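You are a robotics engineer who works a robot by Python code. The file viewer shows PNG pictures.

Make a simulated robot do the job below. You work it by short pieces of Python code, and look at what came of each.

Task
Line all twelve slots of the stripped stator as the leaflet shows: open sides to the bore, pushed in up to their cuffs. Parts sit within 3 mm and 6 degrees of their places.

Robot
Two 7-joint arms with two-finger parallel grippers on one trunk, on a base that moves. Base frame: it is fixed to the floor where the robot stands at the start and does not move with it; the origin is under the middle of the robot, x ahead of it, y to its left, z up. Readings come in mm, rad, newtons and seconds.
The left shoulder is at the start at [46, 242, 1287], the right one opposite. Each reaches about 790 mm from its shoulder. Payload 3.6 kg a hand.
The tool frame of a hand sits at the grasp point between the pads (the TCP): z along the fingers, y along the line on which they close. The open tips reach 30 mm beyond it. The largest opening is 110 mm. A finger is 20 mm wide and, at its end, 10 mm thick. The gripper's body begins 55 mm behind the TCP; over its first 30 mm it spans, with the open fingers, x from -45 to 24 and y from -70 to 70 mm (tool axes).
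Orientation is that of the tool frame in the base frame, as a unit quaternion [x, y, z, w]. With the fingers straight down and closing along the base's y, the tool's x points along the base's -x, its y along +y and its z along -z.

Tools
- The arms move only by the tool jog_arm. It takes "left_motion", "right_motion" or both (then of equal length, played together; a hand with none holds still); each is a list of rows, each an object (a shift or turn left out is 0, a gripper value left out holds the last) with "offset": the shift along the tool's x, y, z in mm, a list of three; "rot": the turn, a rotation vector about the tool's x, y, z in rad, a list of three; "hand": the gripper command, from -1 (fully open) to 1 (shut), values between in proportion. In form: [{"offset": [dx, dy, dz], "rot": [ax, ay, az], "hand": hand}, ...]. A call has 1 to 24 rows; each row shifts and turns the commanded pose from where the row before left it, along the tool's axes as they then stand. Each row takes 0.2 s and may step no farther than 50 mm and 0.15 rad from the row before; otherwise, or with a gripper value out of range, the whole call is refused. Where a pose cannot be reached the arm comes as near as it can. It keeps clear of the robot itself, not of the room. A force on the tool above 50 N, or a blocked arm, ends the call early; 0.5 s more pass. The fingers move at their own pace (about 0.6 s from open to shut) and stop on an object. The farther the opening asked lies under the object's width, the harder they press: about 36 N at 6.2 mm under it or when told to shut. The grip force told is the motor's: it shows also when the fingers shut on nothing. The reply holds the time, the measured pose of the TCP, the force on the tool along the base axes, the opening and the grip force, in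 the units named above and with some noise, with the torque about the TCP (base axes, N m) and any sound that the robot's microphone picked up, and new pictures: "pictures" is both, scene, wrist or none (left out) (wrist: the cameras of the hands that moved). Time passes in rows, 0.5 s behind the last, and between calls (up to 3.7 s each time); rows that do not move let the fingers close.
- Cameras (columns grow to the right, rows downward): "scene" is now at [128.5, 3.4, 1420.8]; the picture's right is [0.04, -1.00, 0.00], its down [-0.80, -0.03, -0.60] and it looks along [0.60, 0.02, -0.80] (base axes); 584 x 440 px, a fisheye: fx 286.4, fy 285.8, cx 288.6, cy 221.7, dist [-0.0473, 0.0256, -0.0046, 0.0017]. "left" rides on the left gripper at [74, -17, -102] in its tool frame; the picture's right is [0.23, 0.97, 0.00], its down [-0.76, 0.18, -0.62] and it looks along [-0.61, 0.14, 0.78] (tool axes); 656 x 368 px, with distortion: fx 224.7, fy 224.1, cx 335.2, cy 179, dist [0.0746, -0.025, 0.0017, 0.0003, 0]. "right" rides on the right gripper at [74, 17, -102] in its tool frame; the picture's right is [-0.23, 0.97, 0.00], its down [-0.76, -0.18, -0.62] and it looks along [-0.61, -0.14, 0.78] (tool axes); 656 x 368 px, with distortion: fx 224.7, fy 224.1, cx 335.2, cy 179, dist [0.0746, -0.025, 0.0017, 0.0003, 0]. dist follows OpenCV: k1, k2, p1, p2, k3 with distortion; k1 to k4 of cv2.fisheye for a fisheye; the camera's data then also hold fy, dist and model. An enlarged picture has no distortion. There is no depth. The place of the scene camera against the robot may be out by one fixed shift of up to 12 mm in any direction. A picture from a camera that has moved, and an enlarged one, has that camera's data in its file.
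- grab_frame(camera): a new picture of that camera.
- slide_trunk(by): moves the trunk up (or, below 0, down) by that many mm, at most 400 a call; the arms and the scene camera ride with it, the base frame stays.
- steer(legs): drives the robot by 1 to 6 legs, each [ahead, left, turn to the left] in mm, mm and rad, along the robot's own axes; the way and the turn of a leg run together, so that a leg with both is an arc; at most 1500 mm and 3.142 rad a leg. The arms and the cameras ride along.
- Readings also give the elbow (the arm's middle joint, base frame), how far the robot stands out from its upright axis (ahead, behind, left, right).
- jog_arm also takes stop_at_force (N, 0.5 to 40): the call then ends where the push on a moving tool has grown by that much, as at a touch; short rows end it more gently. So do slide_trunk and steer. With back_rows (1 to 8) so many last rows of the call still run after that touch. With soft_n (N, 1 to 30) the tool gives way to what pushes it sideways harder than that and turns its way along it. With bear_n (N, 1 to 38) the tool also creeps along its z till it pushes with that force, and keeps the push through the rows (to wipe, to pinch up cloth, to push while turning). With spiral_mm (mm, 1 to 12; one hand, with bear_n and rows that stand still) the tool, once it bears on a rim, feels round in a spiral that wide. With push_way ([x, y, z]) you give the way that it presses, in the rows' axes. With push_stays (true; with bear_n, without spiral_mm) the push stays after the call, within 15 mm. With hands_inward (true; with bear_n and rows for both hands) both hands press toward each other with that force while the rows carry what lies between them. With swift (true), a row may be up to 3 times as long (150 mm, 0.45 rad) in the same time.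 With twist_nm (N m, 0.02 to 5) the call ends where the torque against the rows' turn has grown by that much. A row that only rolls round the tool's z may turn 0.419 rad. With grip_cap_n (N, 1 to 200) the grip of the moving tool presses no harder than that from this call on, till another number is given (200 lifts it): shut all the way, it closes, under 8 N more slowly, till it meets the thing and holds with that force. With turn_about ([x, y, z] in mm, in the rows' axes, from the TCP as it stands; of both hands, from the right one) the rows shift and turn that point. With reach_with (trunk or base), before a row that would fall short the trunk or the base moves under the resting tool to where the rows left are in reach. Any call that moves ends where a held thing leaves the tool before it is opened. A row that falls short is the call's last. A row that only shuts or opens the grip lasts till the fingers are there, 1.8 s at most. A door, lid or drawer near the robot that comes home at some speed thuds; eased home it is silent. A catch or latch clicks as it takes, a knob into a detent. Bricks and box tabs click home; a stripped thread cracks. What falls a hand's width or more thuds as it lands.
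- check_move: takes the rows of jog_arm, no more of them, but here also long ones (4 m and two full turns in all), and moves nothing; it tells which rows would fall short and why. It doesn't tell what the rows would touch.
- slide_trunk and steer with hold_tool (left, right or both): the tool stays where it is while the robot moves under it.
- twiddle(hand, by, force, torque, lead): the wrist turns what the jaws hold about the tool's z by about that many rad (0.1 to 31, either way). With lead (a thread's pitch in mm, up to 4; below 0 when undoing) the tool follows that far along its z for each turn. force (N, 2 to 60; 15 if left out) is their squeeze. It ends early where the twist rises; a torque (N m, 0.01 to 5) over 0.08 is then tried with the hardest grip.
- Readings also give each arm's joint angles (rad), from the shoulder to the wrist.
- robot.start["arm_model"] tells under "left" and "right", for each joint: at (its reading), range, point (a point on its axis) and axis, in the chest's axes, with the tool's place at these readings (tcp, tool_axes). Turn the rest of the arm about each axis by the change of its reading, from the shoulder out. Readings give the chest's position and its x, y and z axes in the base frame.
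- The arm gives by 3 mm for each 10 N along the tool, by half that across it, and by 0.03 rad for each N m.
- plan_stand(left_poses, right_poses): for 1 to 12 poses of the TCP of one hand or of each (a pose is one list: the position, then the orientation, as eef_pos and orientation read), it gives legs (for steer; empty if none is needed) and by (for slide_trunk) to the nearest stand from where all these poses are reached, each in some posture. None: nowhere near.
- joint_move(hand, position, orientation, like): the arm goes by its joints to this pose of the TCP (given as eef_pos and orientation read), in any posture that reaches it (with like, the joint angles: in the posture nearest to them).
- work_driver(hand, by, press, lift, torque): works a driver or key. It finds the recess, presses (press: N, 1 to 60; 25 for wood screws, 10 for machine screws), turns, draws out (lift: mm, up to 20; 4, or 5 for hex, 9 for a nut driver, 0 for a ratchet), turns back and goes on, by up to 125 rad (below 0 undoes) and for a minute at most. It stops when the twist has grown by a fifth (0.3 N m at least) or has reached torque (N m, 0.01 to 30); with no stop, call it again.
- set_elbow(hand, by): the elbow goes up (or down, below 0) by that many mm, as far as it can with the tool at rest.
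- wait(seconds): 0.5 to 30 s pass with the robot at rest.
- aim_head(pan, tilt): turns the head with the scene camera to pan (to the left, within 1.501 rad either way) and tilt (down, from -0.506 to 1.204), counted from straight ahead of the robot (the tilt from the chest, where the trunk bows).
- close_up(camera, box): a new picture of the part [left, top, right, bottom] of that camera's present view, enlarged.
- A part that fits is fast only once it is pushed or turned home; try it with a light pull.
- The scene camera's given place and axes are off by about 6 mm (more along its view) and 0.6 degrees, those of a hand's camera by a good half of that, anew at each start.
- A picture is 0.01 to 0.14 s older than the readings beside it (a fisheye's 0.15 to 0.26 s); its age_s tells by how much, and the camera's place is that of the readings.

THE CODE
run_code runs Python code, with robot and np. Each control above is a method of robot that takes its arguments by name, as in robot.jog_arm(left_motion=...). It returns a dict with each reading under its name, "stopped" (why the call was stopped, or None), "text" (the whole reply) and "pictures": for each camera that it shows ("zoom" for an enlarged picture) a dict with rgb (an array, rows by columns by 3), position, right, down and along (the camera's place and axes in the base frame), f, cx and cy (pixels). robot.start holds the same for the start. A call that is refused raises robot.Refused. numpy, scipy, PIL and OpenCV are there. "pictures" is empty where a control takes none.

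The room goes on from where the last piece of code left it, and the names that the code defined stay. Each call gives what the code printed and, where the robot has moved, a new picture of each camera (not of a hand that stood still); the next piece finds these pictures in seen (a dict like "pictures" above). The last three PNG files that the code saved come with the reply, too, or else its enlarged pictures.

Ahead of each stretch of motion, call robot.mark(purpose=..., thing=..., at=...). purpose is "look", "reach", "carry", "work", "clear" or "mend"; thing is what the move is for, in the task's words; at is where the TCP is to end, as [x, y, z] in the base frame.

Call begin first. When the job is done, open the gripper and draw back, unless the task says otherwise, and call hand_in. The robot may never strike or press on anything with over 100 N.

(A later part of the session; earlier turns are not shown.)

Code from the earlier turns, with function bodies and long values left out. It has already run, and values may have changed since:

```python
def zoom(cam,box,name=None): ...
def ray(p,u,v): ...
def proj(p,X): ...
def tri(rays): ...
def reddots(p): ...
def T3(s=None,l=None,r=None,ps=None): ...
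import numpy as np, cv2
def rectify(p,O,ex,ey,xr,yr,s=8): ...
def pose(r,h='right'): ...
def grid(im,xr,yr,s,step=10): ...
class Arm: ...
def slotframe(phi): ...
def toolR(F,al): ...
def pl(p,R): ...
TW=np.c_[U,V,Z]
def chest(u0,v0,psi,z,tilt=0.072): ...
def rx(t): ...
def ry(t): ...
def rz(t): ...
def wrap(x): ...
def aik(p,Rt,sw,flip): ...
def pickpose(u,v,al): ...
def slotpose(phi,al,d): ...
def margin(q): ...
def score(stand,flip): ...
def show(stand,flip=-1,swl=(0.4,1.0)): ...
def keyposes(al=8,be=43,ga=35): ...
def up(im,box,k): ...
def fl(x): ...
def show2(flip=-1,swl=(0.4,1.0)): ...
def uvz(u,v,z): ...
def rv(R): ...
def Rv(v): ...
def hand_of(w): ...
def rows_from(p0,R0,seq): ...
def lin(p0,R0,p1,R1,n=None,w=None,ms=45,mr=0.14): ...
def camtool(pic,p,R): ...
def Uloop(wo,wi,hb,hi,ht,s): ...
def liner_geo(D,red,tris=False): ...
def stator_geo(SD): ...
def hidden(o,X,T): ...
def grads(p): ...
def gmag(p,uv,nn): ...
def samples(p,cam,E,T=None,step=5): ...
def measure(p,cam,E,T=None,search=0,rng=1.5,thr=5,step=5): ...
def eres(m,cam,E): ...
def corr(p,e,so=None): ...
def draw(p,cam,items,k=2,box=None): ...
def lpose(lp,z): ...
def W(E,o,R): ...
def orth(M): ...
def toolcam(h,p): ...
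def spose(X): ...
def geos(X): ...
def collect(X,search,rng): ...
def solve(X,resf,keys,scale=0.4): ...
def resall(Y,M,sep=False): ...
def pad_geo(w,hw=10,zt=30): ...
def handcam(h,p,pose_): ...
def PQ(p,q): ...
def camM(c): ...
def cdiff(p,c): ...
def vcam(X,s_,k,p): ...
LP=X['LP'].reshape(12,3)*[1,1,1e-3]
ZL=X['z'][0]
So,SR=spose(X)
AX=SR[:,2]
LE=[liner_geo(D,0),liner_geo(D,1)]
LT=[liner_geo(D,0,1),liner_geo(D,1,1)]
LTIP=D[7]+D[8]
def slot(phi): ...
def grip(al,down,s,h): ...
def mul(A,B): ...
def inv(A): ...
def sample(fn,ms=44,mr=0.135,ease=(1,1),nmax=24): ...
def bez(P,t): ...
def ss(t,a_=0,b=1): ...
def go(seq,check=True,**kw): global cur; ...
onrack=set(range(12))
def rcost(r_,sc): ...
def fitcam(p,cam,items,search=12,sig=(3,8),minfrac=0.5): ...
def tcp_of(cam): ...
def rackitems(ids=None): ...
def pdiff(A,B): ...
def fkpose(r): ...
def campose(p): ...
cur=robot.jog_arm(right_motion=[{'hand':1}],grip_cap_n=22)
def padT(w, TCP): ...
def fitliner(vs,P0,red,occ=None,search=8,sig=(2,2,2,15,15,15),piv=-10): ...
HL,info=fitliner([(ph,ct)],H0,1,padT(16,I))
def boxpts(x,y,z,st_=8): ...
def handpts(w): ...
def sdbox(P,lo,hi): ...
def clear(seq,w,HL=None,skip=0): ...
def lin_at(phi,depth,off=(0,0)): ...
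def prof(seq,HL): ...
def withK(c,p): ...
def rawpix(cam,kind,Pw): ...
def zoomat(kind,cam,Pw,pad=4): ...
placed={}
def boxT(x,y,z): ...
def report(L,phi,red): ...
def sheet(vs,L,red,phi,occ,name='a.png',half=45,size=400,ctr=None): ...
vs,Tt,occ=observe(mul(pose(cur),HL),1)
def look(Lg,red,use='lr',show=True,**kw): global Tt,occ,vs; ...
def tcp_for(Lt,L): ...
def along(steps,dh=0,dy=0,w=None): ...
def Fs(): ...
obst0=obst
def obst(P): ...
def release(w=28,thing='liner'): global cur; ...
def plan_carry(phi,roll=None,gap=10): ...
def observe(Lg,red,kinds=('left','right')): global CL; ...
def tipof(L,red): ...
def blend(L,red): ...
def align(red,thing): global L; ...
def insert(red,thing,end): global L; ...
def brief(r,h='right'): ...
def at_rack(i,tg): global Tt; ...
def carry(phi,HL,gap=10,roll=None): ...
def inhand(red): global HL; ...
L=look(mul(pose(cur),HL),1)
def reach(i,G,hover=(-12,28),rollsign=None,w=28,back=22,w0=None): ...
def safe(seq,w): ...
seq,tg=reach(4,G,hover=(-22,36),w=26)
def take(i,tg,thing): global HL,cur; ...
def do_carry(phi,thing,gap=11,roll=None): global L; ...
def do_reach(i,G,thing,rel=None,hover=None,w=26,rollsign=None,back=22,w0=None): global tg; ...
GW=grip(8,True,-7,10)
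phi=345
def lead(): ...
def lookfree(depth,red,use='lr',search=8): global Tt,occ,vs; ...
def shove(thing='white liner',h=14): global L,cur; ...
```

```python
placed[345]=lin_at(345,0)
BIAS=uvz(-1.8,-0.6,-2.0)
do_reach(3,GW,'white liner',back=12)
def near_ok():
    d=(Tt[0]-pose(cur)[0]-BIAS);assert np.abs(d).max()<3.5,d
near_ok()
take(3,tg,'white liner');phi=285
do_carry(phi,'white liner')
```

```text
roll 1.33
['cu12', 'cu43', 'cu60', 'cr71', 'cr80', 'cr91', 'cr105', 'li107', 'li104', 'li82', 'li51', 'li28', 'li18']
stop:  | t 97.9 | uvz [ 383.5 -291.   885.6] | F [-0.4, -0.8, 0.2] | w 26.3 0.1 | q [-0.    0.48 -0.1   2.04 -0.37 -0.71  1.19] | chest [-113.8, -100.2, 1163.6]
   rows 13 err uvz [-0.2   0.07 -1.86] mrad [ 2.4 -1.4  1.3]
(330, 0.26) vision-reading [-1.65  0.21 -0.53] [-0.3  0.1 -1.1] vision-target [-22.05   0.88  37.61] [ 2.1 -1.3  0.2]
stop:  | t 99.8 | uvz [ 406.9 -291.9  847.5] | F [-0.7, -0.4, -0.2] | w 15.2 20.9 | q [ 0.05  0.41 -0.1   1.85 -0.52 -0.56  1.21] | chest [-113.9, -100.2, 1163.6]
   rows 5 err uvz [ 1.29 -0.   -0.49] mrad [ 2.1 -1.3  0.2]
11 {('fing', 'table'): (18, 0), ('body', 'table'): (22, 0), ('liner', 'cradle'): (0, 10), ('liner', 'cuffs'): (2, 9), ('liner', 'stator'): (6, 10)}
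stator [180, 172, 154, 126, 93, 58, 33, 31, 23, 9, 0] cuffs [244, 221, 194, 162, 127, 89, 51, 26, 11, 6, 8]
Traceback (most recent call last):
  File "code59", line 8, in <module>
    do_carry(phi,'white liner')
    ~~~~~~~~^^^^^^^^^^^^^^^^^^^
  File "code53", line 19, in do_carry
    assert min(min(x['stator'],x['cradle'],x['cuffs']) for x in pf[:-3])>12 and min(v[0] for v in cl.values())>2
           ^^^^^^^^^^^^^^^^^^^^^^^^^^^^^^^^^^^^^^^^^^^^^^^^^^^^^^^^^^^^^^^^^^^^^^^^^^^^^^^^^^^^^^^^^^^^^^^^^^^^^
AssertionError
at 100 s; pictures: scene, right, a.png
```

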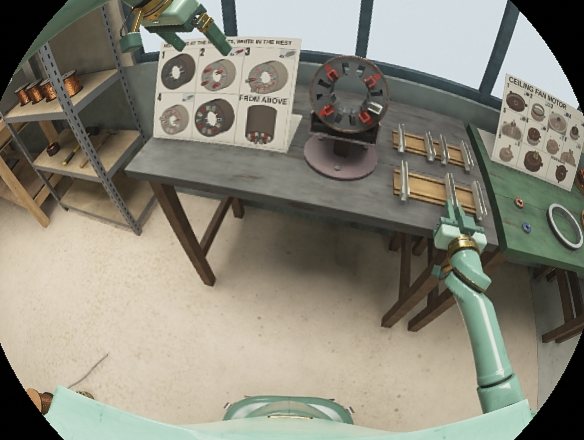

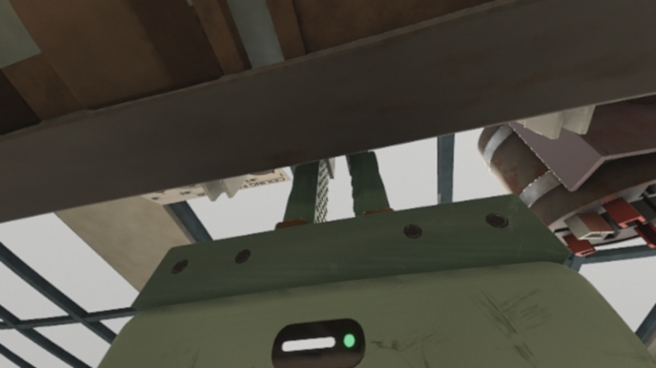

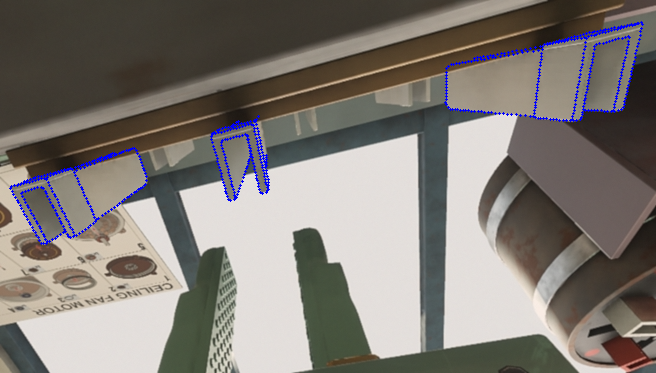

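```python
def obst(P):
    o=obst0(P);q=(P-So)@SR
    o['cradle']=min(sdbox(q,(-90,50,0),(90,125,150)).min(),sdbox(q,(-90,82,-10),(90,125,150)).min())
    o['cuffs']=min(sdbox((P-v[0])@v[1],(-1.6,-8,-22),(15 if k%90==45 else 23,8,0)).min() for k,v in placed.items())
    return o
def carry(phi,HL,gap=10,roll=None):
    def at(g):L1=lin_at(phi,LTIP+g,(0.3,0));return (L1[0]-BIAS,L1[1])
    L0=mul(pose(cur),HL);L1=at(40);Hi=inv(HL)
    roll=np.radians((270-phi+180)%360-180) if roll is None else roll
    d=rv(L0[1].T@L1[1]@rz(-roll));assert np.linalg.norm(d)<0.6,d
    s0=L0[0]@TW;s1=L1[0]@TW
    if s0[0]>520:ctrl=[L0[0],L0[0]+uvz(0,0,120),uvz(420,min(s0[1],-215)-10,s1[2]),uvz(330,-150,s1[2]+15),L1[0]-30*AX,L1[0]]
    else:ctrl=[L0[0],L0[0]+uvz(-25,0,110),uvz(340,min(s0[1]*0.8,-190),s1[2]),L1[0]-28*AX,L1[0]]
    f=lambda t:mul((bez(ctrl,t),L0[1]@Rv(d*ss(t,0.08,0.9))@rz(roll*ss(t,0.03,0.95))),Hi)+(None,)
    s=sample(f,ms=46,mr=0.145,ease=(1,0))
    if np.linalg.norm(s[-1][0]-s[-2][0])>28:
        t=next(t for t in np.linspace(1,0,200) if np.linalg.norm(f(t)[0]-s[-1][0])>14);s.insert(-1,f(t))
    return s+[mul(at(g),Hi)+(None,) for g in (27,gap+5,gap)]
do_carry(phi,'white liner')
```

```text
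14 {('fing', 'table'): (17, 0), ('body', 'table'): (22, 0), ('liner', 'cuffs'): (8, 12), ('liner', 'cradle'): (10, 13), ('liner', 'stator'): (6, 13)}
stator [188, 181, 164, 139, 109, 78, 51, 42, 44, 42, 34, 22, 11, 6] cuffs [245, 222, 197, 167, 134, 99, 64, 37, 29, 26, 19, 9, 8, 8]
stop:  | t 103.0 | uvz [ 358.5  -17.5 1019.9] | F [-0.5, -0.4, -0.9] | w 15.2 21.8 | q [ 0.66 -0.16 -0.6   1.98  0.03 -2.02  0.98] | chest [-114.0, -100.1, 1164.0]
   rows 14 err uvz [0.39 1.52 0.05] mrad [-1.9 -1.2 -2.7]
in hand {'e': array([ 1.43,  0.12,  0.28, -1.15,  0.66,  0.44]), 'n': [(182, 0.28, 0.87)]}
left (167, 0.1) [ 0.3 -0.   0.3 -0.1  0.8  0. ]
right (195, 0.18) vision-reading [-1.72 -0.8  -1.01] [ 2.3 -1.2 -0.6]
lr tip(h,y,s) [ 3.66 -0.12 -9.95] shoulder [   3.5    -0.61 -103.88] rot mrad [-5.2  1.7  0.8] {'e': array([ 0.26,  0.12,  0.7 , -0.57, -0.54, -1.12]), 'n': [(124, 0.11, 0.91), (141, 0.26, 0.87)]}
from hand tip(h,y,s) [  3.45  -0.29 -10.65] shoulder [   3.24   -0.72 -104.58] rot mrad [-4.6  2.2  2. ]
at 103 s; pictures: scene, right, b.png, a.png
```

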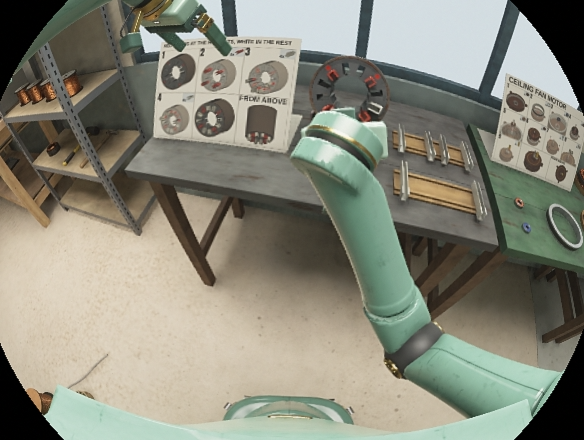

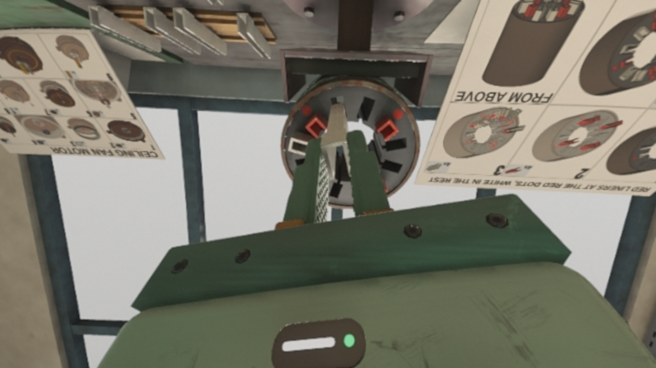

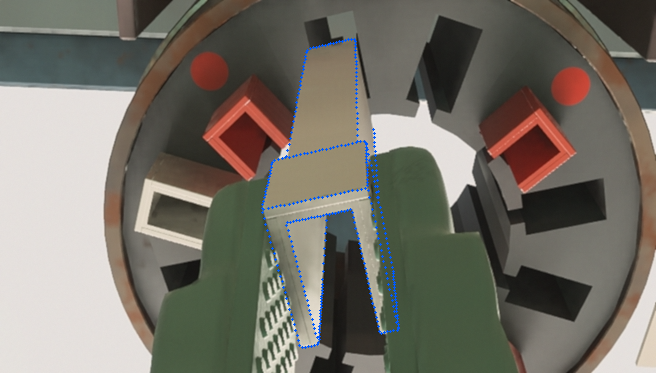

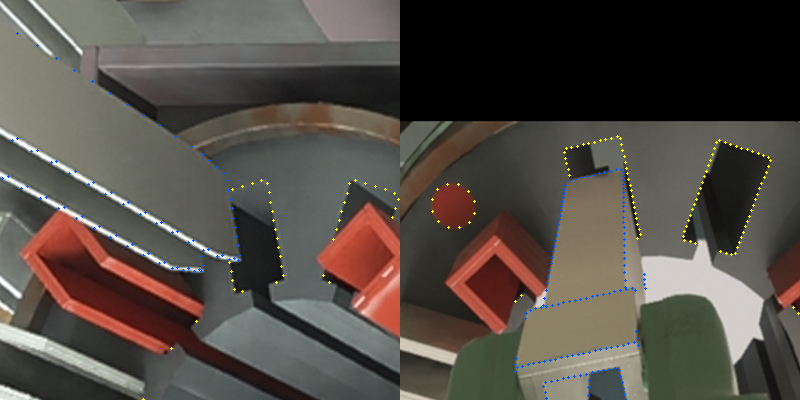

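```python
def shove(thing='white liner',h=14):
    global L,cur
    ld=lead();depth=-((L[0]-So)@AX);back=22+ld[2]+4.5
    release(23,thing)
    seq=along([-0.7*back],0.7*(h-ld[0]))+along([-back,-back],h-ld[0])+along([-back,-back],h-ld[0],w=4)
    robot.mark(purpose='reach',thing='end of the '+thing+"'s cuff",at=fl(seq[-1][0]))
    go(seq);assert cur['right_width']<7
    e=(seq[-1][0]-pose(cur)[0])@slot(phi)[1];T=depth+4.5+e[2]
    seq=along([8,T-4,T,T+3,T+6],0.5*e[0],0.5*e[1])
    robot.mark(purpose='work',thing='push the '+thing+' home to its cuff',at=fl(seq[2][0]))
    go(seq,stop_at_force=8);print('F',Fs())
    L=lookfree(0,0)
def white_in():
    print(lead())
    if not align(0,'white liner'):print('NOT ALIGNED');return
    end=27+lead()[2];insert(0,'white liner',end)
    if cur['stopped'] or abs(-((L[0]-So)@AX)-end)>4:print('INSERT PROBLEM');return
    shove()
white_in()
```

```text
[18.011 -0.131 -4.593]
stop:  | t 103.8 | uvz [ 365.7  -19.1 1014.9] | F [0.2, 0.0, -1.0] | w 15.2 21.4 | q [ 0.66 -0.14 -0.59  1.96  0.04 -2.    0.98] | chest [-114.0, -100.1, 1164.1]
   rows 2 err uvz [ 0.6  -0.08  0.17] mrad [ 1.8 -1.6 -3.4]
left (162, 0.1) [ 0.  -0.   0.   0.1 -0.   0. ]
right (186, 0.15) vision-reading [-2.61 -0.4  -1.17] [ 0.9 -1.3 -0.3]
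lr tip(h,y,s) [ 0.55  0.01 -2.46] shoulder [  0.45  -0.29 -96.39] rot mrad [-3.2  1.1  0.8] {'e': array([ 0.15,  0.09,  0.53, -0.35, -0.06, -1.16]), 'n': [(133, 0.1, 0.93), (137, 0.2, 0.86)]}
stop:  | t 107.2 | uvz [434.9 -18.7 990.4] | F [-1.1, -1.7, -1.0] | w 15.2 21.6 | q [ 0.79 -0.06 -0.56  1.7   0.08 -1.78  0.98] | chest [-114.0, -100.2, 1164.1]
   rows 6 err uvz [-0.28  0.9   1.08] mrad [-1.7  7.6  5.8]
F [-1.8  0.7 -1.2] [-0.05, 0.06, -0.06]
left (157, 0.09) [-0.2  0.1 -0.  -0.1 -0.3  0. ]
right (123, 0.18) vision-reading [-1.73 -0.86 -1.68] [ 0.9 -0.1 -1.4]
lr tip(h,y,s) [-0.29 -0.51 72.12] shoulder [  0.56  -0.39 -21.81] rot mrad [ 1.3 -9.  -0.4] {'e': array([ 0.17,  0.1 ,  0.74, -4.86, -1.57,  2.32]), 'n': [(90, 0.11, 0.98), (91, 0.22, 0.88)]}
released 23.4 None
stop:  | t 110.3 | uvz [414.5 -19.8 993.8] | F [0.3, 0.1, 0.8] | w 9.5 0.0 | q [ 0.74 -0.08 -0.56  1.79  0.06 -1.84  0.98] | chest [-114.0, -100.1, 1164.1]
   rows 5 err uvz [ 1.35  0.26 -0.55] mrad [ 1.6 -4.1 -3.3]
Traceback (most recent call last):
  File "code61", line 19, in <module>
    white_in()
    ~~~~~~~~^^
  File "code61", line 18, in white_in
    shove()
    ~~~~~^^
  File "code61", line 7, in shove
    go(seq);assert cur['right_width']<7
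                   ^^^^^^^^^^^^^^^^^^^^
AssertionError
at 110 s; pictures: scene, right, a.png
```

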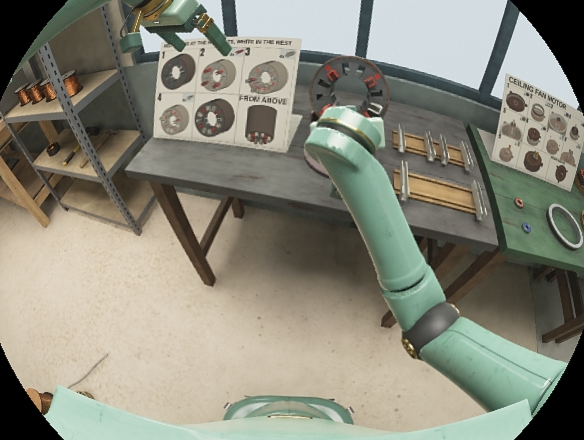

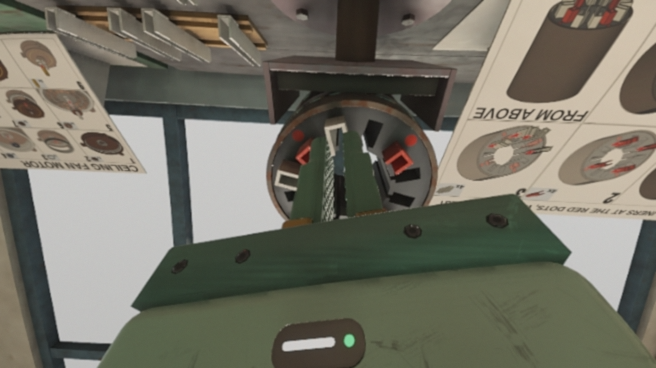

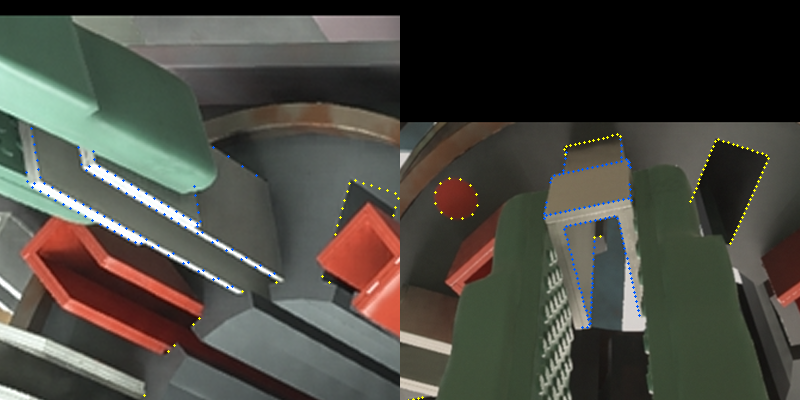

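```python
L=lookfree(0,0)
```

```text
left (171, 0.1) [ 0.2 -0.1  0.1  0.2  0.3  0. ]
right (144, 0.15) vision-reading [-2.92  0.42 -1.56] [-0.1 -0.4  0.6]
lr tip(h,y,s) [-0.68 -0.44 94.09] shoulder [-0.68 -0.45  0.16] rot mrad [-0.1 -0.   2.3] [(119, 0.18, 0.98), (77, 0.17, 0.96)]
leading tip edge [ 14.7  -1.8 -48.6]
at 110 s; pictures: a.png
```

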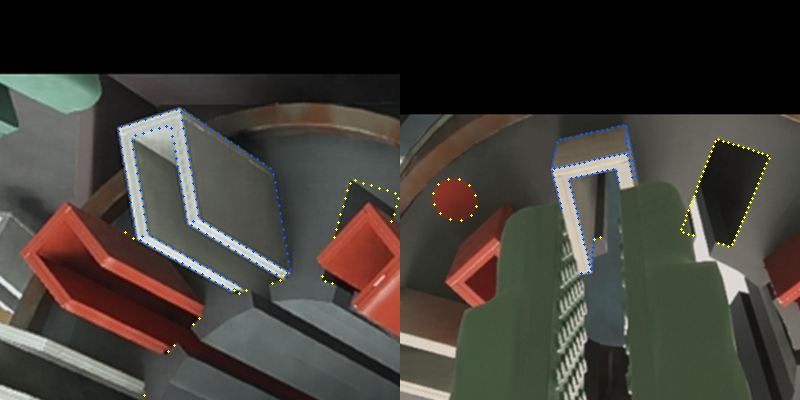

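```python
placed[285]=lin_at(285,0)
BIAS=uvz(-0.6,-1.4,0.2)
GF=grip(31,False,-10.5,8)
tg_=mul(lpose(LP[8],ZL),GF);onrack.discard(8);print({k:{a_:round(float(b)) for a_,b in obst(W(v,*tg_)).items() if b<60} for k,v in handpts(26).items()});onrack.add(8)
do_reach(8,GF,'white liner',back=8,rollsign=-1)
```

```text
{'fing': {'table': 11, 'liners': 11}, 'body': {'table': 27, 'liners': 20}, 'cam': {}}
roll -2.9
['cu32', 'cu61', 'cu68', 'cu71', 'cu75', 'cr74', 'cr73', 'cr76', 'cr82', 'cr90', 'cr99', 'li98', 'li98', 'li100', 'li103', 'li106', 'ta106', 'cr101', 'li96', 'li85', 'li69', 'li44', 'li20', 'li10']
stop:  | t 115.6 | uvz [ 567.  -253.2  888. ] | F [-0.5, 0.3, -0.4] | w 25.4 0.1 | q [ 1.13  0.76 -1.13  1.33  0.5  -0.89 -1.79] | chest [-113.8, -100.2, 1163.9]
   rows 24 err uvz [-1.8  -0.85 -1.54] mrad [-0.3 -1.1  0.2]
(897, 0.1) vision-reading [ 0.06 -0.79  0.73] [-0.2  0.5 -3.4] vision-target [-13.13  -0.24  31.99] [-0.5 -0.6 -3.2]
at 116 s; pictures: scene, right, a.png
```

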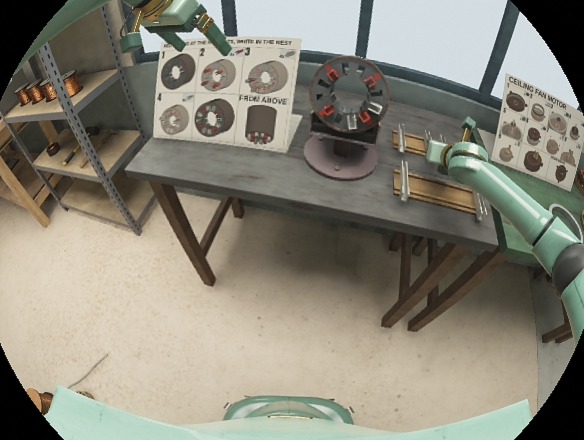

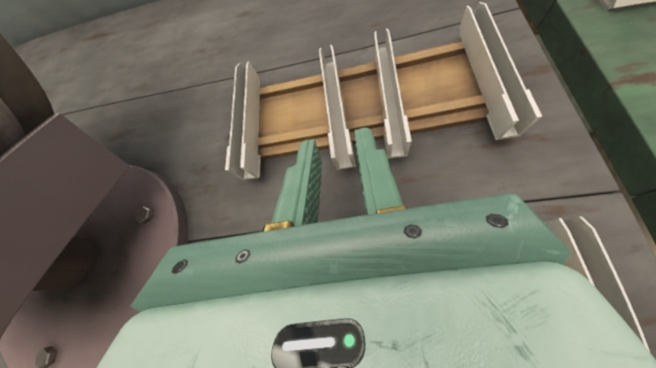

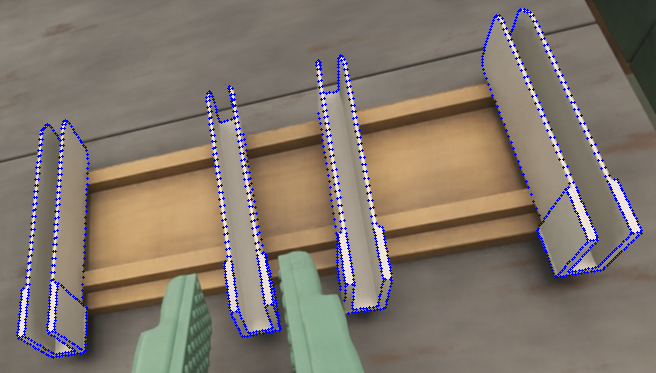

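```python
take(8,tg,'white liner');phi=255
BIAS=uvz(-0.6,-1.8,0.0)
do_carry(phi,'white liner')
```

```text
stop:  | t 117.2 | uvz [ 579.7 -251.6  858.5] | F [0.9, -0.2, -0.5] | w 15.6 22.3 | q [ 1.12  0.69 -1.15  1.18  0.43 -0.78 -1.8 ] | chest [-113.8, -100.2, 1163.9]
   rows 5 err uvz [-0.46  1.4   2.49] mrad [ 1.   1.9 -5.1]
in hand {'e': array([ 1.43, -0.19,  1.03, 12.1 ,  6.66,  3.16]), 'n': [(216, 0.14, 0.94)]}
16 {('fing', 'table'): (19, 0), ('fing', 'liners'): (19, 0), ('body', 'table'): (35, 0), ('body', 'liners'): (24, 0), ('liner', 'liners'): (32, 1), ('liner', 'cradle'): (10, 15), ('liner', 'stator'): (6, 15), ('liner', 'cuffs'): (7, 15)}
stator [147, 145, 140, 133, 121, 102, 77, 46, 33, 44, 47, 43, 33, 22, 11, 6] cuffs [230, 205, 182, 163, 146, 125, 99, 69, 37, 28, 32, 28, 19, 8, 7, 7]
stop:  | t 120.8 | uvz [ 359.7    6.1 1026.3] | F [0.1, 0.5, 0.0] | w 15.6 22.0 | q [ 1.45  0.34 -1.19  1.86  1.44 -2.18 -0.74] | chest [-113.9, -100.1, 1163.9]
   rows 16 err uvz [ 0.99 -1.07 -2.32] mrad [-3.9  0.4  6.7]
in hand {'e': array([ 0.12, -0.01,  0.05, -4.  ,  6.69,  0.02]), 'n': [(223, 0.1, 0.97)]}
left (149, 0.1) [-0.  -0.   0.1 -0.  -0.   0. ]
right (34, 0.09) vision-reading [-0.93 -1.21  1.12] [ 0.4 -0.2  0.3]
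lr tip(h,y,s) [  0.32   0.52 -10.03] shoulder [  -0.36    0.59 -103.96] rot mrad [ 0.7  7.3 -4.4] {'e': array([-0.08, -0.05,  0.  , -0.39,  2.07,  1.23]), 'n': [(110, 0.42, 0.99), (219, 0.1, 0.96)]}
from hand tip(h,y,s) [  0.18   0.51 -10.01] shoulder [  -0.31    0.62 -103.94] rot mrad [ 1.1  5.2 -5.6]
at 121 s; pictures: scene, right, b.png, a.png
```

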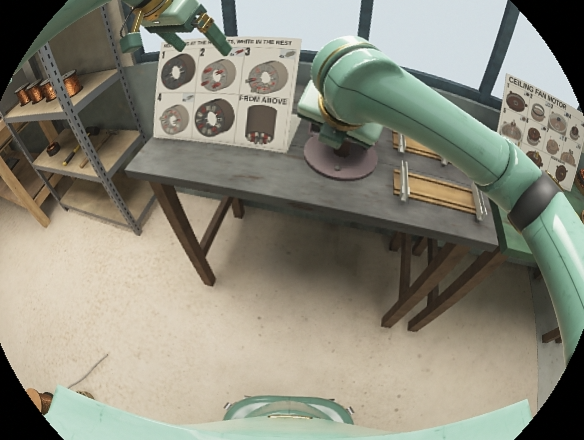

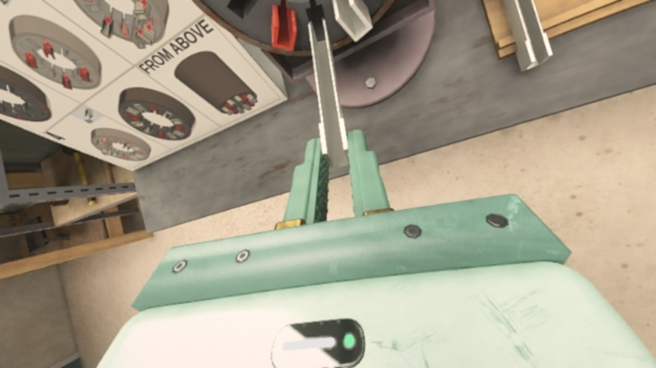

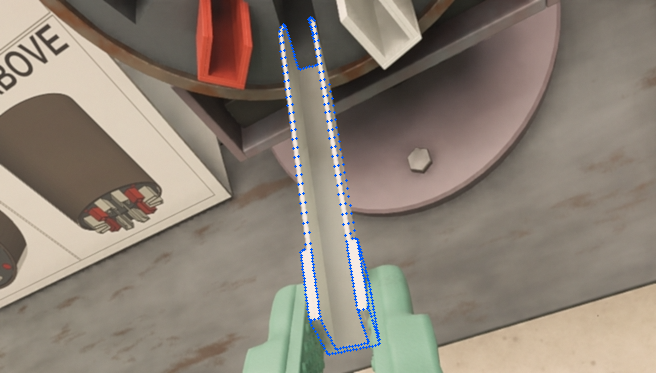

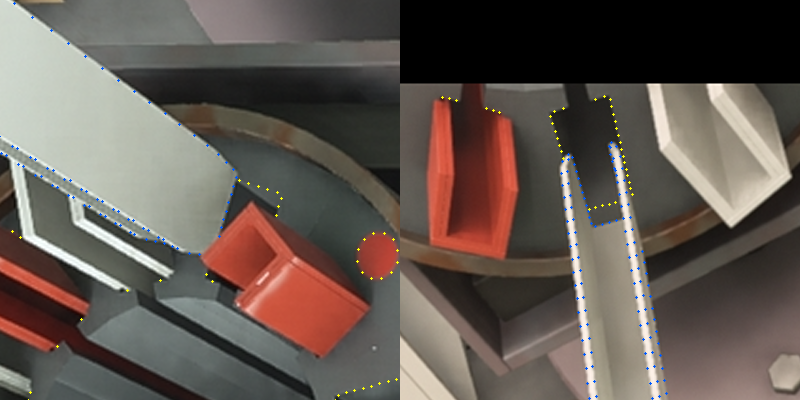

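```python
def finddepth(d0):
    global vs,Tt,occ
    vs,Tt,occ=observe(lin_at(phi,d0),0);ds=np.arange(0,d0+4,0.5);sc=[]
    for dd in ds:
        P_=lin_at(phi,dd);s_=[]
        for p,c in vs.values():
            idx,ts,uv,nn=samples(p,c,W(LE[0],*P_),np.concatenate([occ,W(LT[0],*P_)]),3)
            m=np.abs((LE[0][idx,1]-LE[0][idx,0])[:,2])<1e-6
            if m.sum()<4:continue
            o=np.arange(-1.5,1.6,0.75);s_.append(np.sqrt(gmag(p,uv[m][:,None]+o[None,:,None]*nn[m][:,None],np.broadcast_to(nn[m][:,None],(m.sum(),len(o),2))).max(1)))
        sc.append(np.concatenate(s_).mean() if s_ else 0)
    print('depth',ds[np.argmax(sc)],np.round(sc[::4],1));return ds[np.argmax(sc)]
def shove(depth,thing='white liner',h=14):
    global L,cur
    ld=lead();back=22+ld[2]+4.5
    seq=along([-0.7*back],0.7*(h-ld[0]))+along([-back,-back],h-ld[0])+along([-back],h-ld[0],w=4)
    robot.mark(purpose='reach',thing='end of the '+thing+"'s cuff",at=fl(seq[-1][0]))
    go(seq);assert cur['right_width']<11 and cur['right_gripper_force']<2
    e=(seq[-1][0]-pose(cur)[0])@slot(phi)[1];T=depth+4.5+e[2]
    seq=along([8,T-4,T,T+3,T+6],0.5*e[0],0.5*e[1])
    robot.mark(purpose='work',thing='push the '+thing+' home to its cuff',at=fl(seq[2][0]))
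    go(seq,stop_at_force=8);print('F',Fs())
    L=lookfree(0,0)
def white_in():
    global L,dep0
    print(lead())
    if not align(0,'white liner'):print('NOT ALIGNED');return
    white_rest()
def white_rest():
    global L,dep0
    end=27+lead()[2];insert(0,'white liner',end);dep0=-((L[0]-So)@AX)
    if cur['stopped'] or abs(dep0-end)>4:print('INSERT PROBLEM');return
    release(23,'white liner')
    L=lookfree(finddepth(dep0),0,search=3)
white_in()
```

```text
[17.398  0.168 -6.646]
stop:  | t 121.5 | uvz [ 366.5    4.4 1024.5] | F [-0.3, -0.3, 0.3] | w 15.6 21.8 | q [ 1.44  0.35 -1.18  1.83  1.41 -2.14 -0.78] | chest [-113.9, -100.1, 1163.9]
   rows 2 err uvz [-1.12 -2.05 -0.05] mrad [ 2.8 -3.3 -0.4]
left (152, 0.1) [ 0.  -0.   0.   0.1  0.1 -0.1]
right (45, 0.09) vision-reading [ 0.15 -0.27  0.45] [ 0.9 -0.3 -0.1]
lr tip(h,y,s) [ 0.26  1.01 -1.58] shoulder [ -0.27   1.08 -95.51] rot mrad [0.7 5.6 2.9] {'e': array([-0.47, -0.09,  0.19, -0.66,  3.34,  0.09]), 'n': [(111, 0.37, 0.98), (221, 0.1, 0.94)]}
NOT ALIGNED
at 122 s; pictures: scene, right, a.png
```

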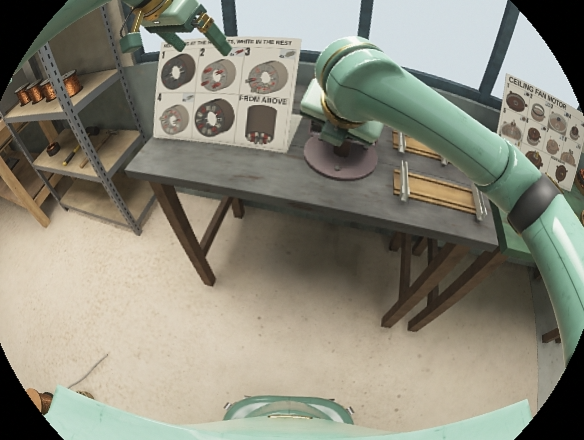

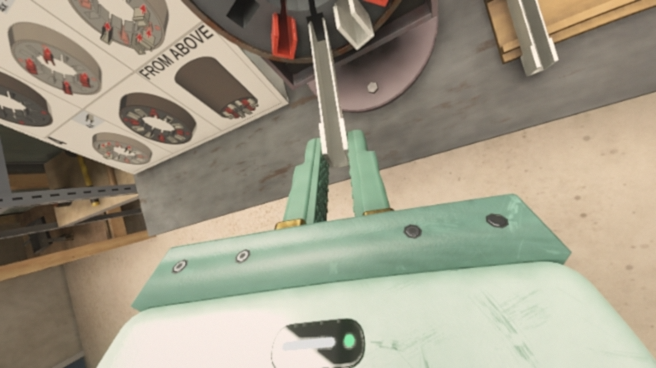

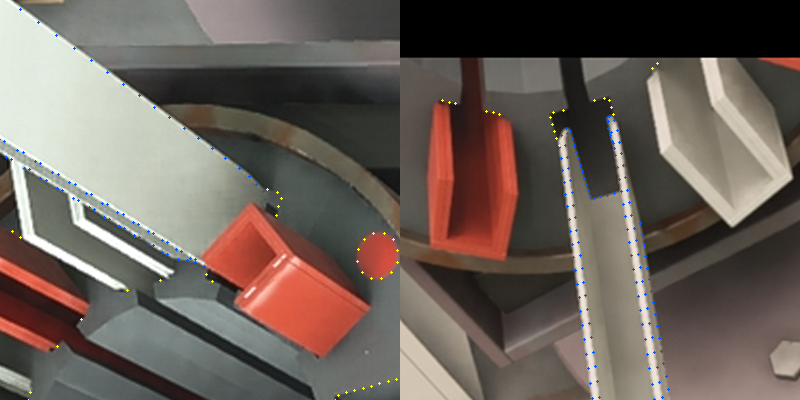

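```python
def insert(red,thing,end):
    global L
    Lb=blend(L,red);t=tipof(Lb,red)
    ds=([(LTIP+0.6,0.5)] if (abs(t[1])>0.7 or t[0]<-0.5 or t[0]>2) else [])+[(LTIP-2,0.5),(LTIP-7,0.2),(72,0),(55,0),(38,0),(end,0)]
    seq=[tcp_for(lin_at(phi,dd,(h_,0)),Lb) for dd,h_ in ds]
    robot.mark(purpose='work',thing='push the '+thing+' into its slot',at=fl(seq[-1][0]))
    go(seq,stop_at_force=7);print('F',Fs(),cur['right_wrist_torque'])
    L=look(mul(pose(cur),HL),red)
white_rest()
```

```text
stop:  | t 125.2 | uvz [435.3   6.8 999.3] | F [-1.2, 0.2, -3.1] | w 15.6 21.5 | q [ 1.42  0.31 -1.16  1.55  1.22 -1.86 -1.11] | chest [-113.9, -100.0, 1163.9]
   rows 7 err uvz [-2.14  1.38  0.03] mrad [1.8 2.8 1.2]
F [-3.3  0.2  0.1] [-0.08, 0.09, -0.03]
left (142, 0.09) [ 0.   0.  -0.  -0.1 -0.1  0. ]
right (94, 0.11) vision-reading [ 0.78 -2.31  1.84] [ 1.2  0.2 -0.7]
lr tip(h,y,s) [ 0.91  0.41 71.74] shoulder [  0.7    0.34 -22.19] rot mrad [-0.8  2.3  1.3] {'e': array([-0.46, -0.1 ,  0.35, -1.48,  7.18, -0.46]), 'n': [(72, 0.48, 0.94), (87, 0.1, 0.91)]}
released 23.4 None
left (149, 0.1) [-0.  -0.   0.   0.1 -0.1 -0.1]
right (92, 0.11) vision-reading [ 0.14 -0.79  1.24] [ 1.6  0.8 -1. ]
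depth 16.5 [4.5 4.9 5.1 5.  4.9 4.8 4.8 4.7 6.1 4.9 3.7 3.1 3.  2.9]
left (147, 0.1) [-0.  -0.   0.   0.1 -0.1 -0.1]
right (95, 0.11) vision-reading [ 0.14 -0.79  1.24] [ 1.6  0.8 -1.1]
lr tip(h,y,s) [-0.28  0.47 77.39] shoulder [ -0.37   0.54 -16.55] rot mrad [0.8 1.  4.4] [(71, 0.57, 0.96), (106, 0.11, 0.93)]
leading tip edge [ 19.2   0.7 -28.4]
at 126 s; pictures: scene, right, a.png
```

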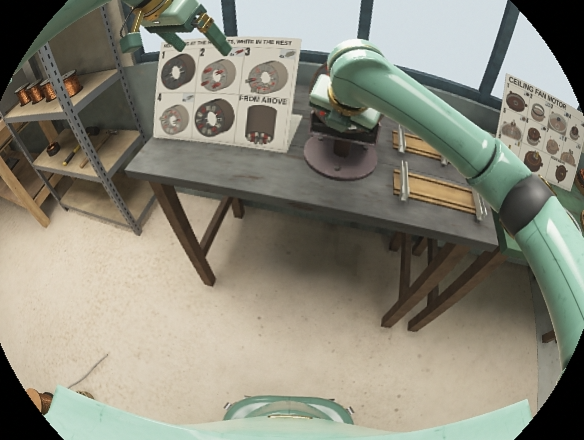

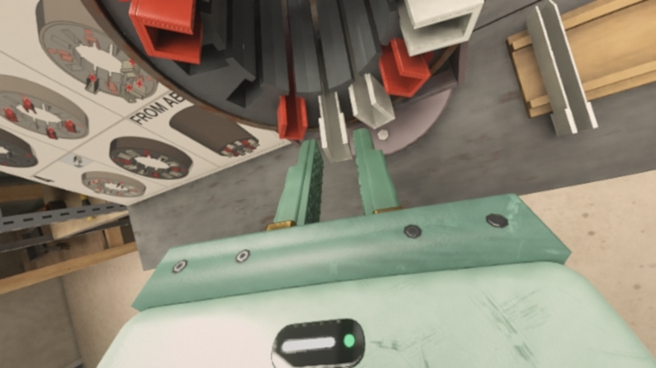

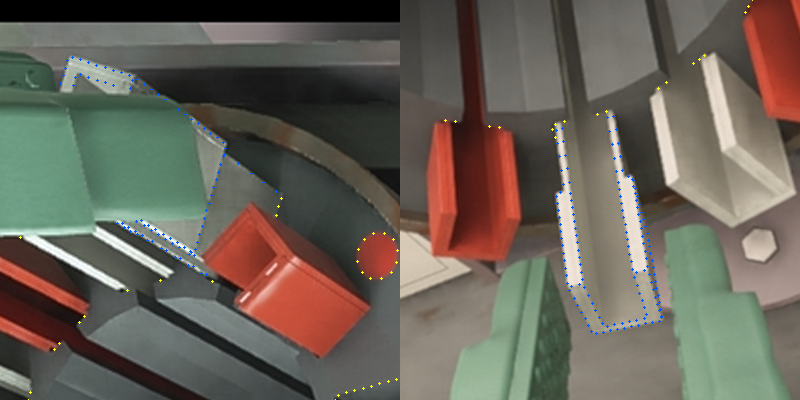

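```python
L=lookfree(finddepth(dep0),0,search=3)
```

```text
left (145, 0.1) [ 0.   0.   0.  -0.1 -0.   0. ]
right (91, 0.11) vision-reading [ 0.15 -0.8   1.23] [ 1.6  0.7 -1. ]
depth 16.5 [4.4 4.8 5.  4.9 4.9 4.7 4.6 4.5 6.  4.7 3.6 3.  3.  2.8]
left (148, 0.1) [-0.  -0.  -0.   0.1 -0.1 -0.1]
right (92, 0.1) vision-reading [ 0.14 -0.79  1.23] [ 1.6  0.8 -1. ]
lr tip(h,y,s) [-0.27  0.48 77.39] shoulder [ -0.37   0.55 -16.54] rot mrad [0.7 1.  4.2] [(71, 0.54, 0.96), (107, 0.11, 0.94)]
leading tip edge [ 19.2   0.7 -28.4]
at 126 s; pictures: a.png
```

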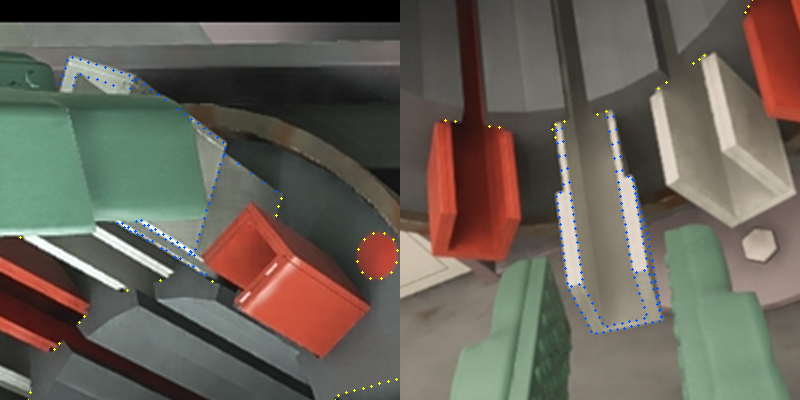

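```python
def finish(d1,h=14,thing='white liner'):
    global L
    ld=lead();back=max(5,22+ld[2]+4.5-(dep0-d1));gap=dep0-ld[2]+back-22
    seq=along([-0.7*back],0.7*(h-ld[0]))+along([-back],h-ld[0])
    robot.mark(purpose='clear',thing=thing,at=fl(seq[-1][0]))
    go(seq);d2=finddepth(d1);L=lookfree(d2,0,search=3);d2=-((L[0]-So)@AX)
    if d2<0.6:print('HOME by itself');return
    e=(seq[-1][0]-pose(cur)[0])@slot(phi)[1];T=gap+e[2]
    seq=along([0],w=4)+along([8,T-4,T,T+3,T+6],0.5*e[0],0.5*e[1])
    robot.mark(purpose='work',thing='push the '+thing+' home to its cuff',at=fl(seq[3][0]))
    go(seq,stop_at_force=8);print('F',Fs())
    L=lookfree(0,0)
finish(16.5)
```

```text
stop:  | t 126.6 | uvz [ 421.2    6.3 1003.7] | F [-0.5, 0.3, -0.7] | w 23.4 0.1 | q [ 1.41  0.32 -1.16  1.61  1.25 -1.92 -1.04] | chest [-113.8, -100.0, 1163.9]
   rows 2 err uvz [-1.08  0.44  1.63] mrad [0. 0. 0.]
left (150, 0.1) [ 0. -0.  0.  0. -0.  0.]
right (91, 0.09) vision-reading [ 1.1  -0.7  -0.23] [ 1.2 -0.1 -1.1]
depth 16.5 [4.  4.1 4.2 4.3 4.4 4.5 4.6 4.7 6.  5.2 3.6]
left (149, 0.1) [ 0.  0.  0.  0. -0.  0.]
right (91, 0.1) vision-reading [ 1.1  -0.69 -0.25] [ 1.2 -0.1 -1.2]
lr tip(h,y,s) [-0.3   0.44 77.44] shoulder [ -0.31   0.54 -16.49] rot mrad [1.  0.1 6.1] [(93, 0.54, 0.91), (106, 0.16, 0.88)]
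leading tip edge [ 15.7   0.2 -42.8]
stop: stopped in row 6 (right hand): the force on the tool changed by as much as was asked; the  | t 129.2 | uvz [439.6   8.1 994.1] | F [-1.6, -0.9, 0.6] | w 5.0 0.2 | q [ 1.41  0.3  -1.16  1.52  1.21 -1.83 -1.13] | chest [-114.6, -99.5, 1164.1]
   rows 6 err uvz [-8.25  2.04  0.72] mrad [1.7 1.2 2.8]
F [-0.   0.2 -1.9]
left (162, 0.09) [-0.   0.  -0.2 -0.1 -0.4 -0. ]
right (84, 0.09) vision-reading [ 0.72 -1.12  1.4 ] [ 0.6  0.2 -0.5]
lr tip(h,y,s) [-0.25  0.46 94.06] shoulder [-0.23  0.47  0.12] rot mrad [ 0.1 -0.2  5.1] [(54, 0.38, 0.81), (60, 0.18, 0.88)]
leading tip edge [ 14.   -0.9 -23.1]
at 129 s; pictures: scene, right, a.png
```

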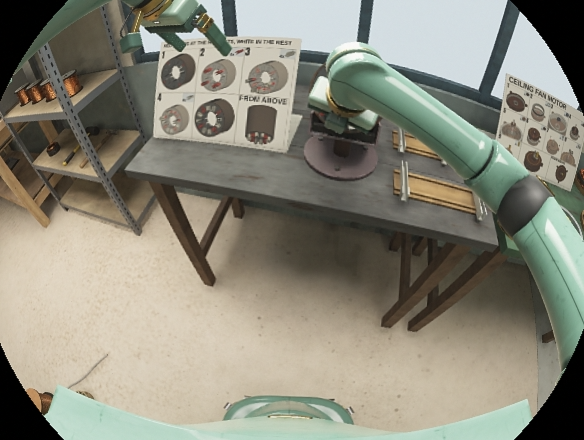

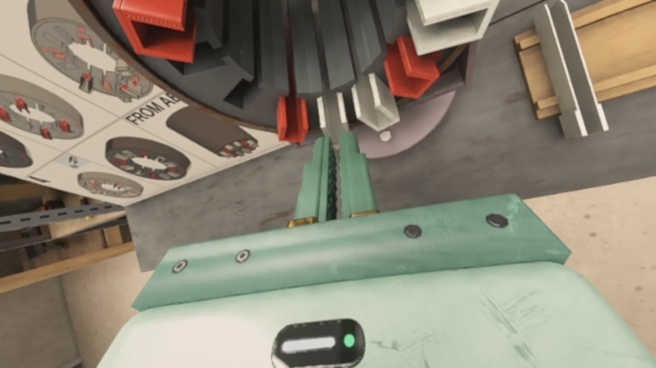

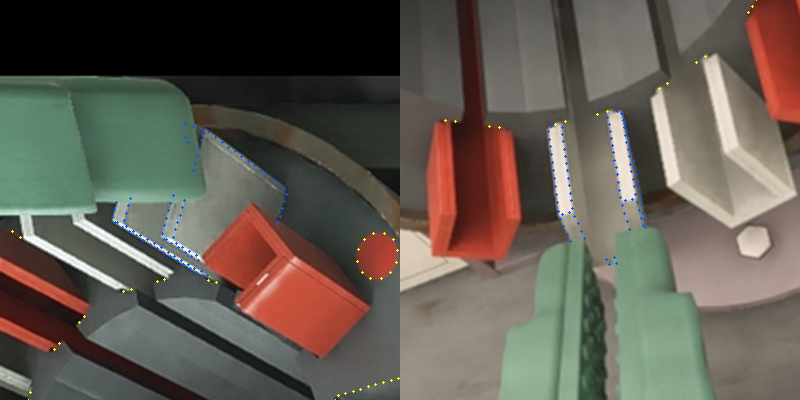

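```python
placed[255]=lin_at(255,0)
BIAS=uvz(-0.3,-1.1,0.5)
do_reach(9,GF,'white liner',back=12)
near_ok()
take(9,tg,'white liner');phi=195
BIAS=uvz(-1.0,-1.9,-0.5)
do_carry(phi,'white liner')
```

```text
roll -0.22
['cu13', 'cu43', 'cu51', 'cu56', 'cr68', 'cr82', 'cr108', 'li114', 'li100', 'li76', 'li43', 'li20', 'li10']
stop:  | t 132.4 | uvz [ 570.5 -298.4  890.6] | F [-0.2, -0.3, 0.1] | w 25.9 0.1 | q [ 1.12  0.82 -1.12  1.32  0.5  -0.89 -1.75] | chest [-114.1, -99.6, 1164.1]
   rows 13 err uvz [-0.64 -4.15  1.36] mrad [-0.6 -3.9 -6.8]
(664, 0.11) vision-reading [-0.99 -0.47 -0.39] [-0.6  1.1 -3.5] vision-target [-13.33  -3.52  33.48] [ -1.1  -2.8 -10.3]
stop:  | t 133.9 | uvz [ 584.1 -291.2  856. ] | F [0.8, 0.0, 1.2] | w 15.4 19.7 | q [ 1.11  0.73 -1.14  1.15  0.42 -0.77 -1.78] | chest [-114.3, -99.6, 1164.1]
   rows 5 err uvz [ 0.32  3.67 -1.12] mrad [-1.2 -1.  -1.3]
in hand {'e': array([-1.02, -0.1 , -0.42,  2.14,  9.38,  1.15]), 'n': [(223, 0.11, 0.97)]}
18 {('fing', 'table'): (17, 0), ('body', 'table'): (32, 0), ('body', 'liners'): (21, 0), ('liner', 'stator'): (6, 17), ('liner', 'cuffs'): (10, 16), ('liner', 'cradle'): (29, 17)}
stator [189, 188, 184, 175, 162, 145, 119, 89, 56, 37, 46, 52, 52, 45, 35, 22, 11, 6] cuffs [264, 242, 221, 203, 184, 163, 137, 107, 73, 37, 28, 35, 35, 28, 20, 11, 10, 10]
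stop:  | t 138.0 | uvz [ 371.7   37.3 1056.3] | F [-0.7, -1.1, 0.7] | w 15.3 19.6 | q [ 1.22  0.43 -1.05  2.    0.77 -1.55 -0.23] | chest [-114.1, -99.4, 1164.0]
   rows 18 err uvz [ 0.48 -0.9  -0.04] mrad [-3.4  0.   5. ]
in hand {'e': array([-0.55, -0.11,  0.38, -1.21,  2.39,  0.02]), 'n': [(216, 0.1, 0.95)]}
left (136, 0.1) [ 0.1 -0.   0.2 -0.2  0.4  0.1]
right (64, 0.1) vision-reading [-0.98 -2.11  0.43] [ 0.3 -0.3  0.1]
lr tip(h,y,s) [  0.74  -0.83 -10.11] shoulder [   0.32   -0.87 -104.05] rot mrad [-0.4  4.5 -5.3] {'e': array([-0.71, -0.1 ,  0.48, -0.47,  5.57, -0.72]), 'n': [(137, 0.29, 0.88), (217, 0.11, 0.96)]}
from hand tip(h,y,s) [  0.87  -0.78 -10.53] shoulder [   0.98   -0.77 -104.46] rot mrad [ 0.  -1.1 -4.6]
at 138 s; pictures: scene, right, b.png, a.png
```

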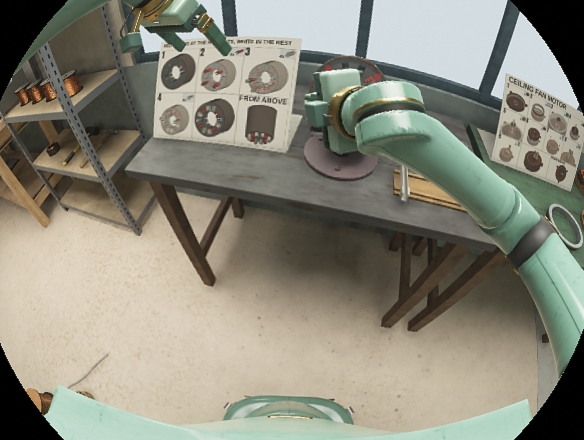

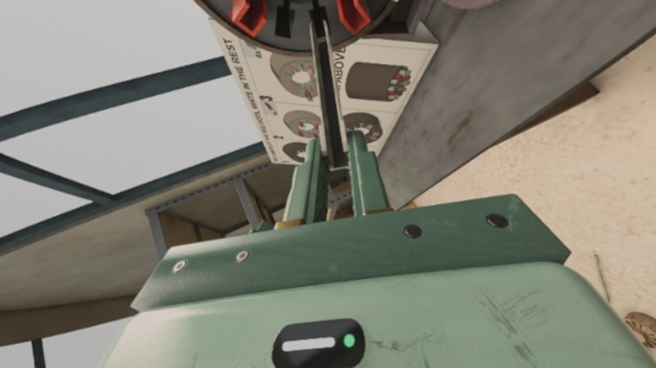

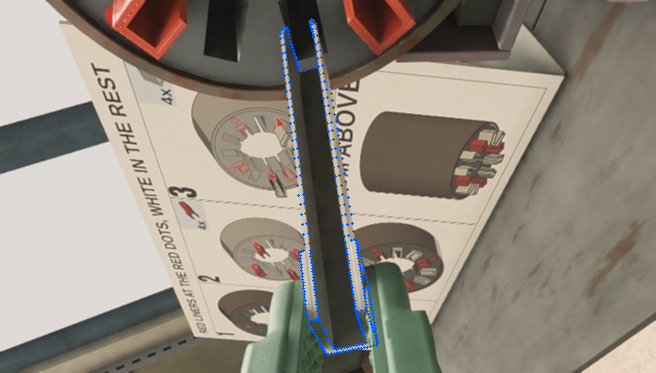

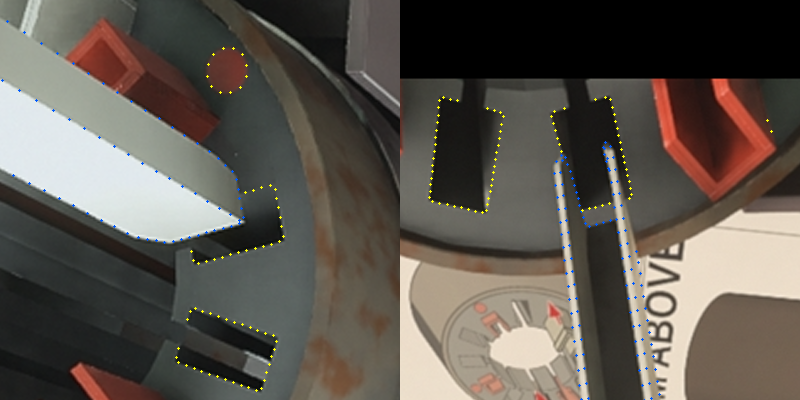

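```python
def white_in():
    global L,dep0
    print(lead())
    align(0,'white liner');t=tipof(L,0)
    if not(-1.3<t[0]<2.8 and abs(t[1])<1.3):print('NOT ALIGNED');return
    end=27+lead()[2];insert(0,'white liner',end);dep0=-((L[0]-So)@AX)
    if cur['stopped'] or abs(dep0-end)>4:print('INSERT PROBLEM');return
    release(23,'white liner')
    d1=finddepth(dep0)
    finish(max(d1,dep0-8) if d1>1 else dep0-8)
white_in()
```

```text
[16.974  0.19  -4.938]
stop:  | t 138.7 | uvz [ 378.3   37.4 1052. ] | F [-0.3, 0.6, 0.2] | w 15.3 19.1 | q [ 1.22  0.43 -1.05  1.97  0.75 -1.52 -0.24] | chest [-114.1, -99.5, 1164.0]
   rows 2 err uvz [-0.75  0.27 -0.68] mrad [ 1.9  4.7 -9. ]
left (136, 0.09) [-0.1  0.  -0.  -0.  -0.1 -0. ]
right (52, 0.1) vision-reading [ 0.22 -2.71  0.08] [ 0.3 -0.3 -0.5]
lr tip(h,y,s) [ 1.49  1.68 -1.13] shoulder [  0.57   1.   -95.06] rot mrad [-7.2  9.8  2.9] {'e': array([-0.69, -0.08,  0.48, -0.68,  5.17, -2.44]), 'n': [(156, 0.2, 0.89), (218, 0.11, 0.96)]}
NOT ALIGNED
at 139 s; pictures: scene, right, a.png
```

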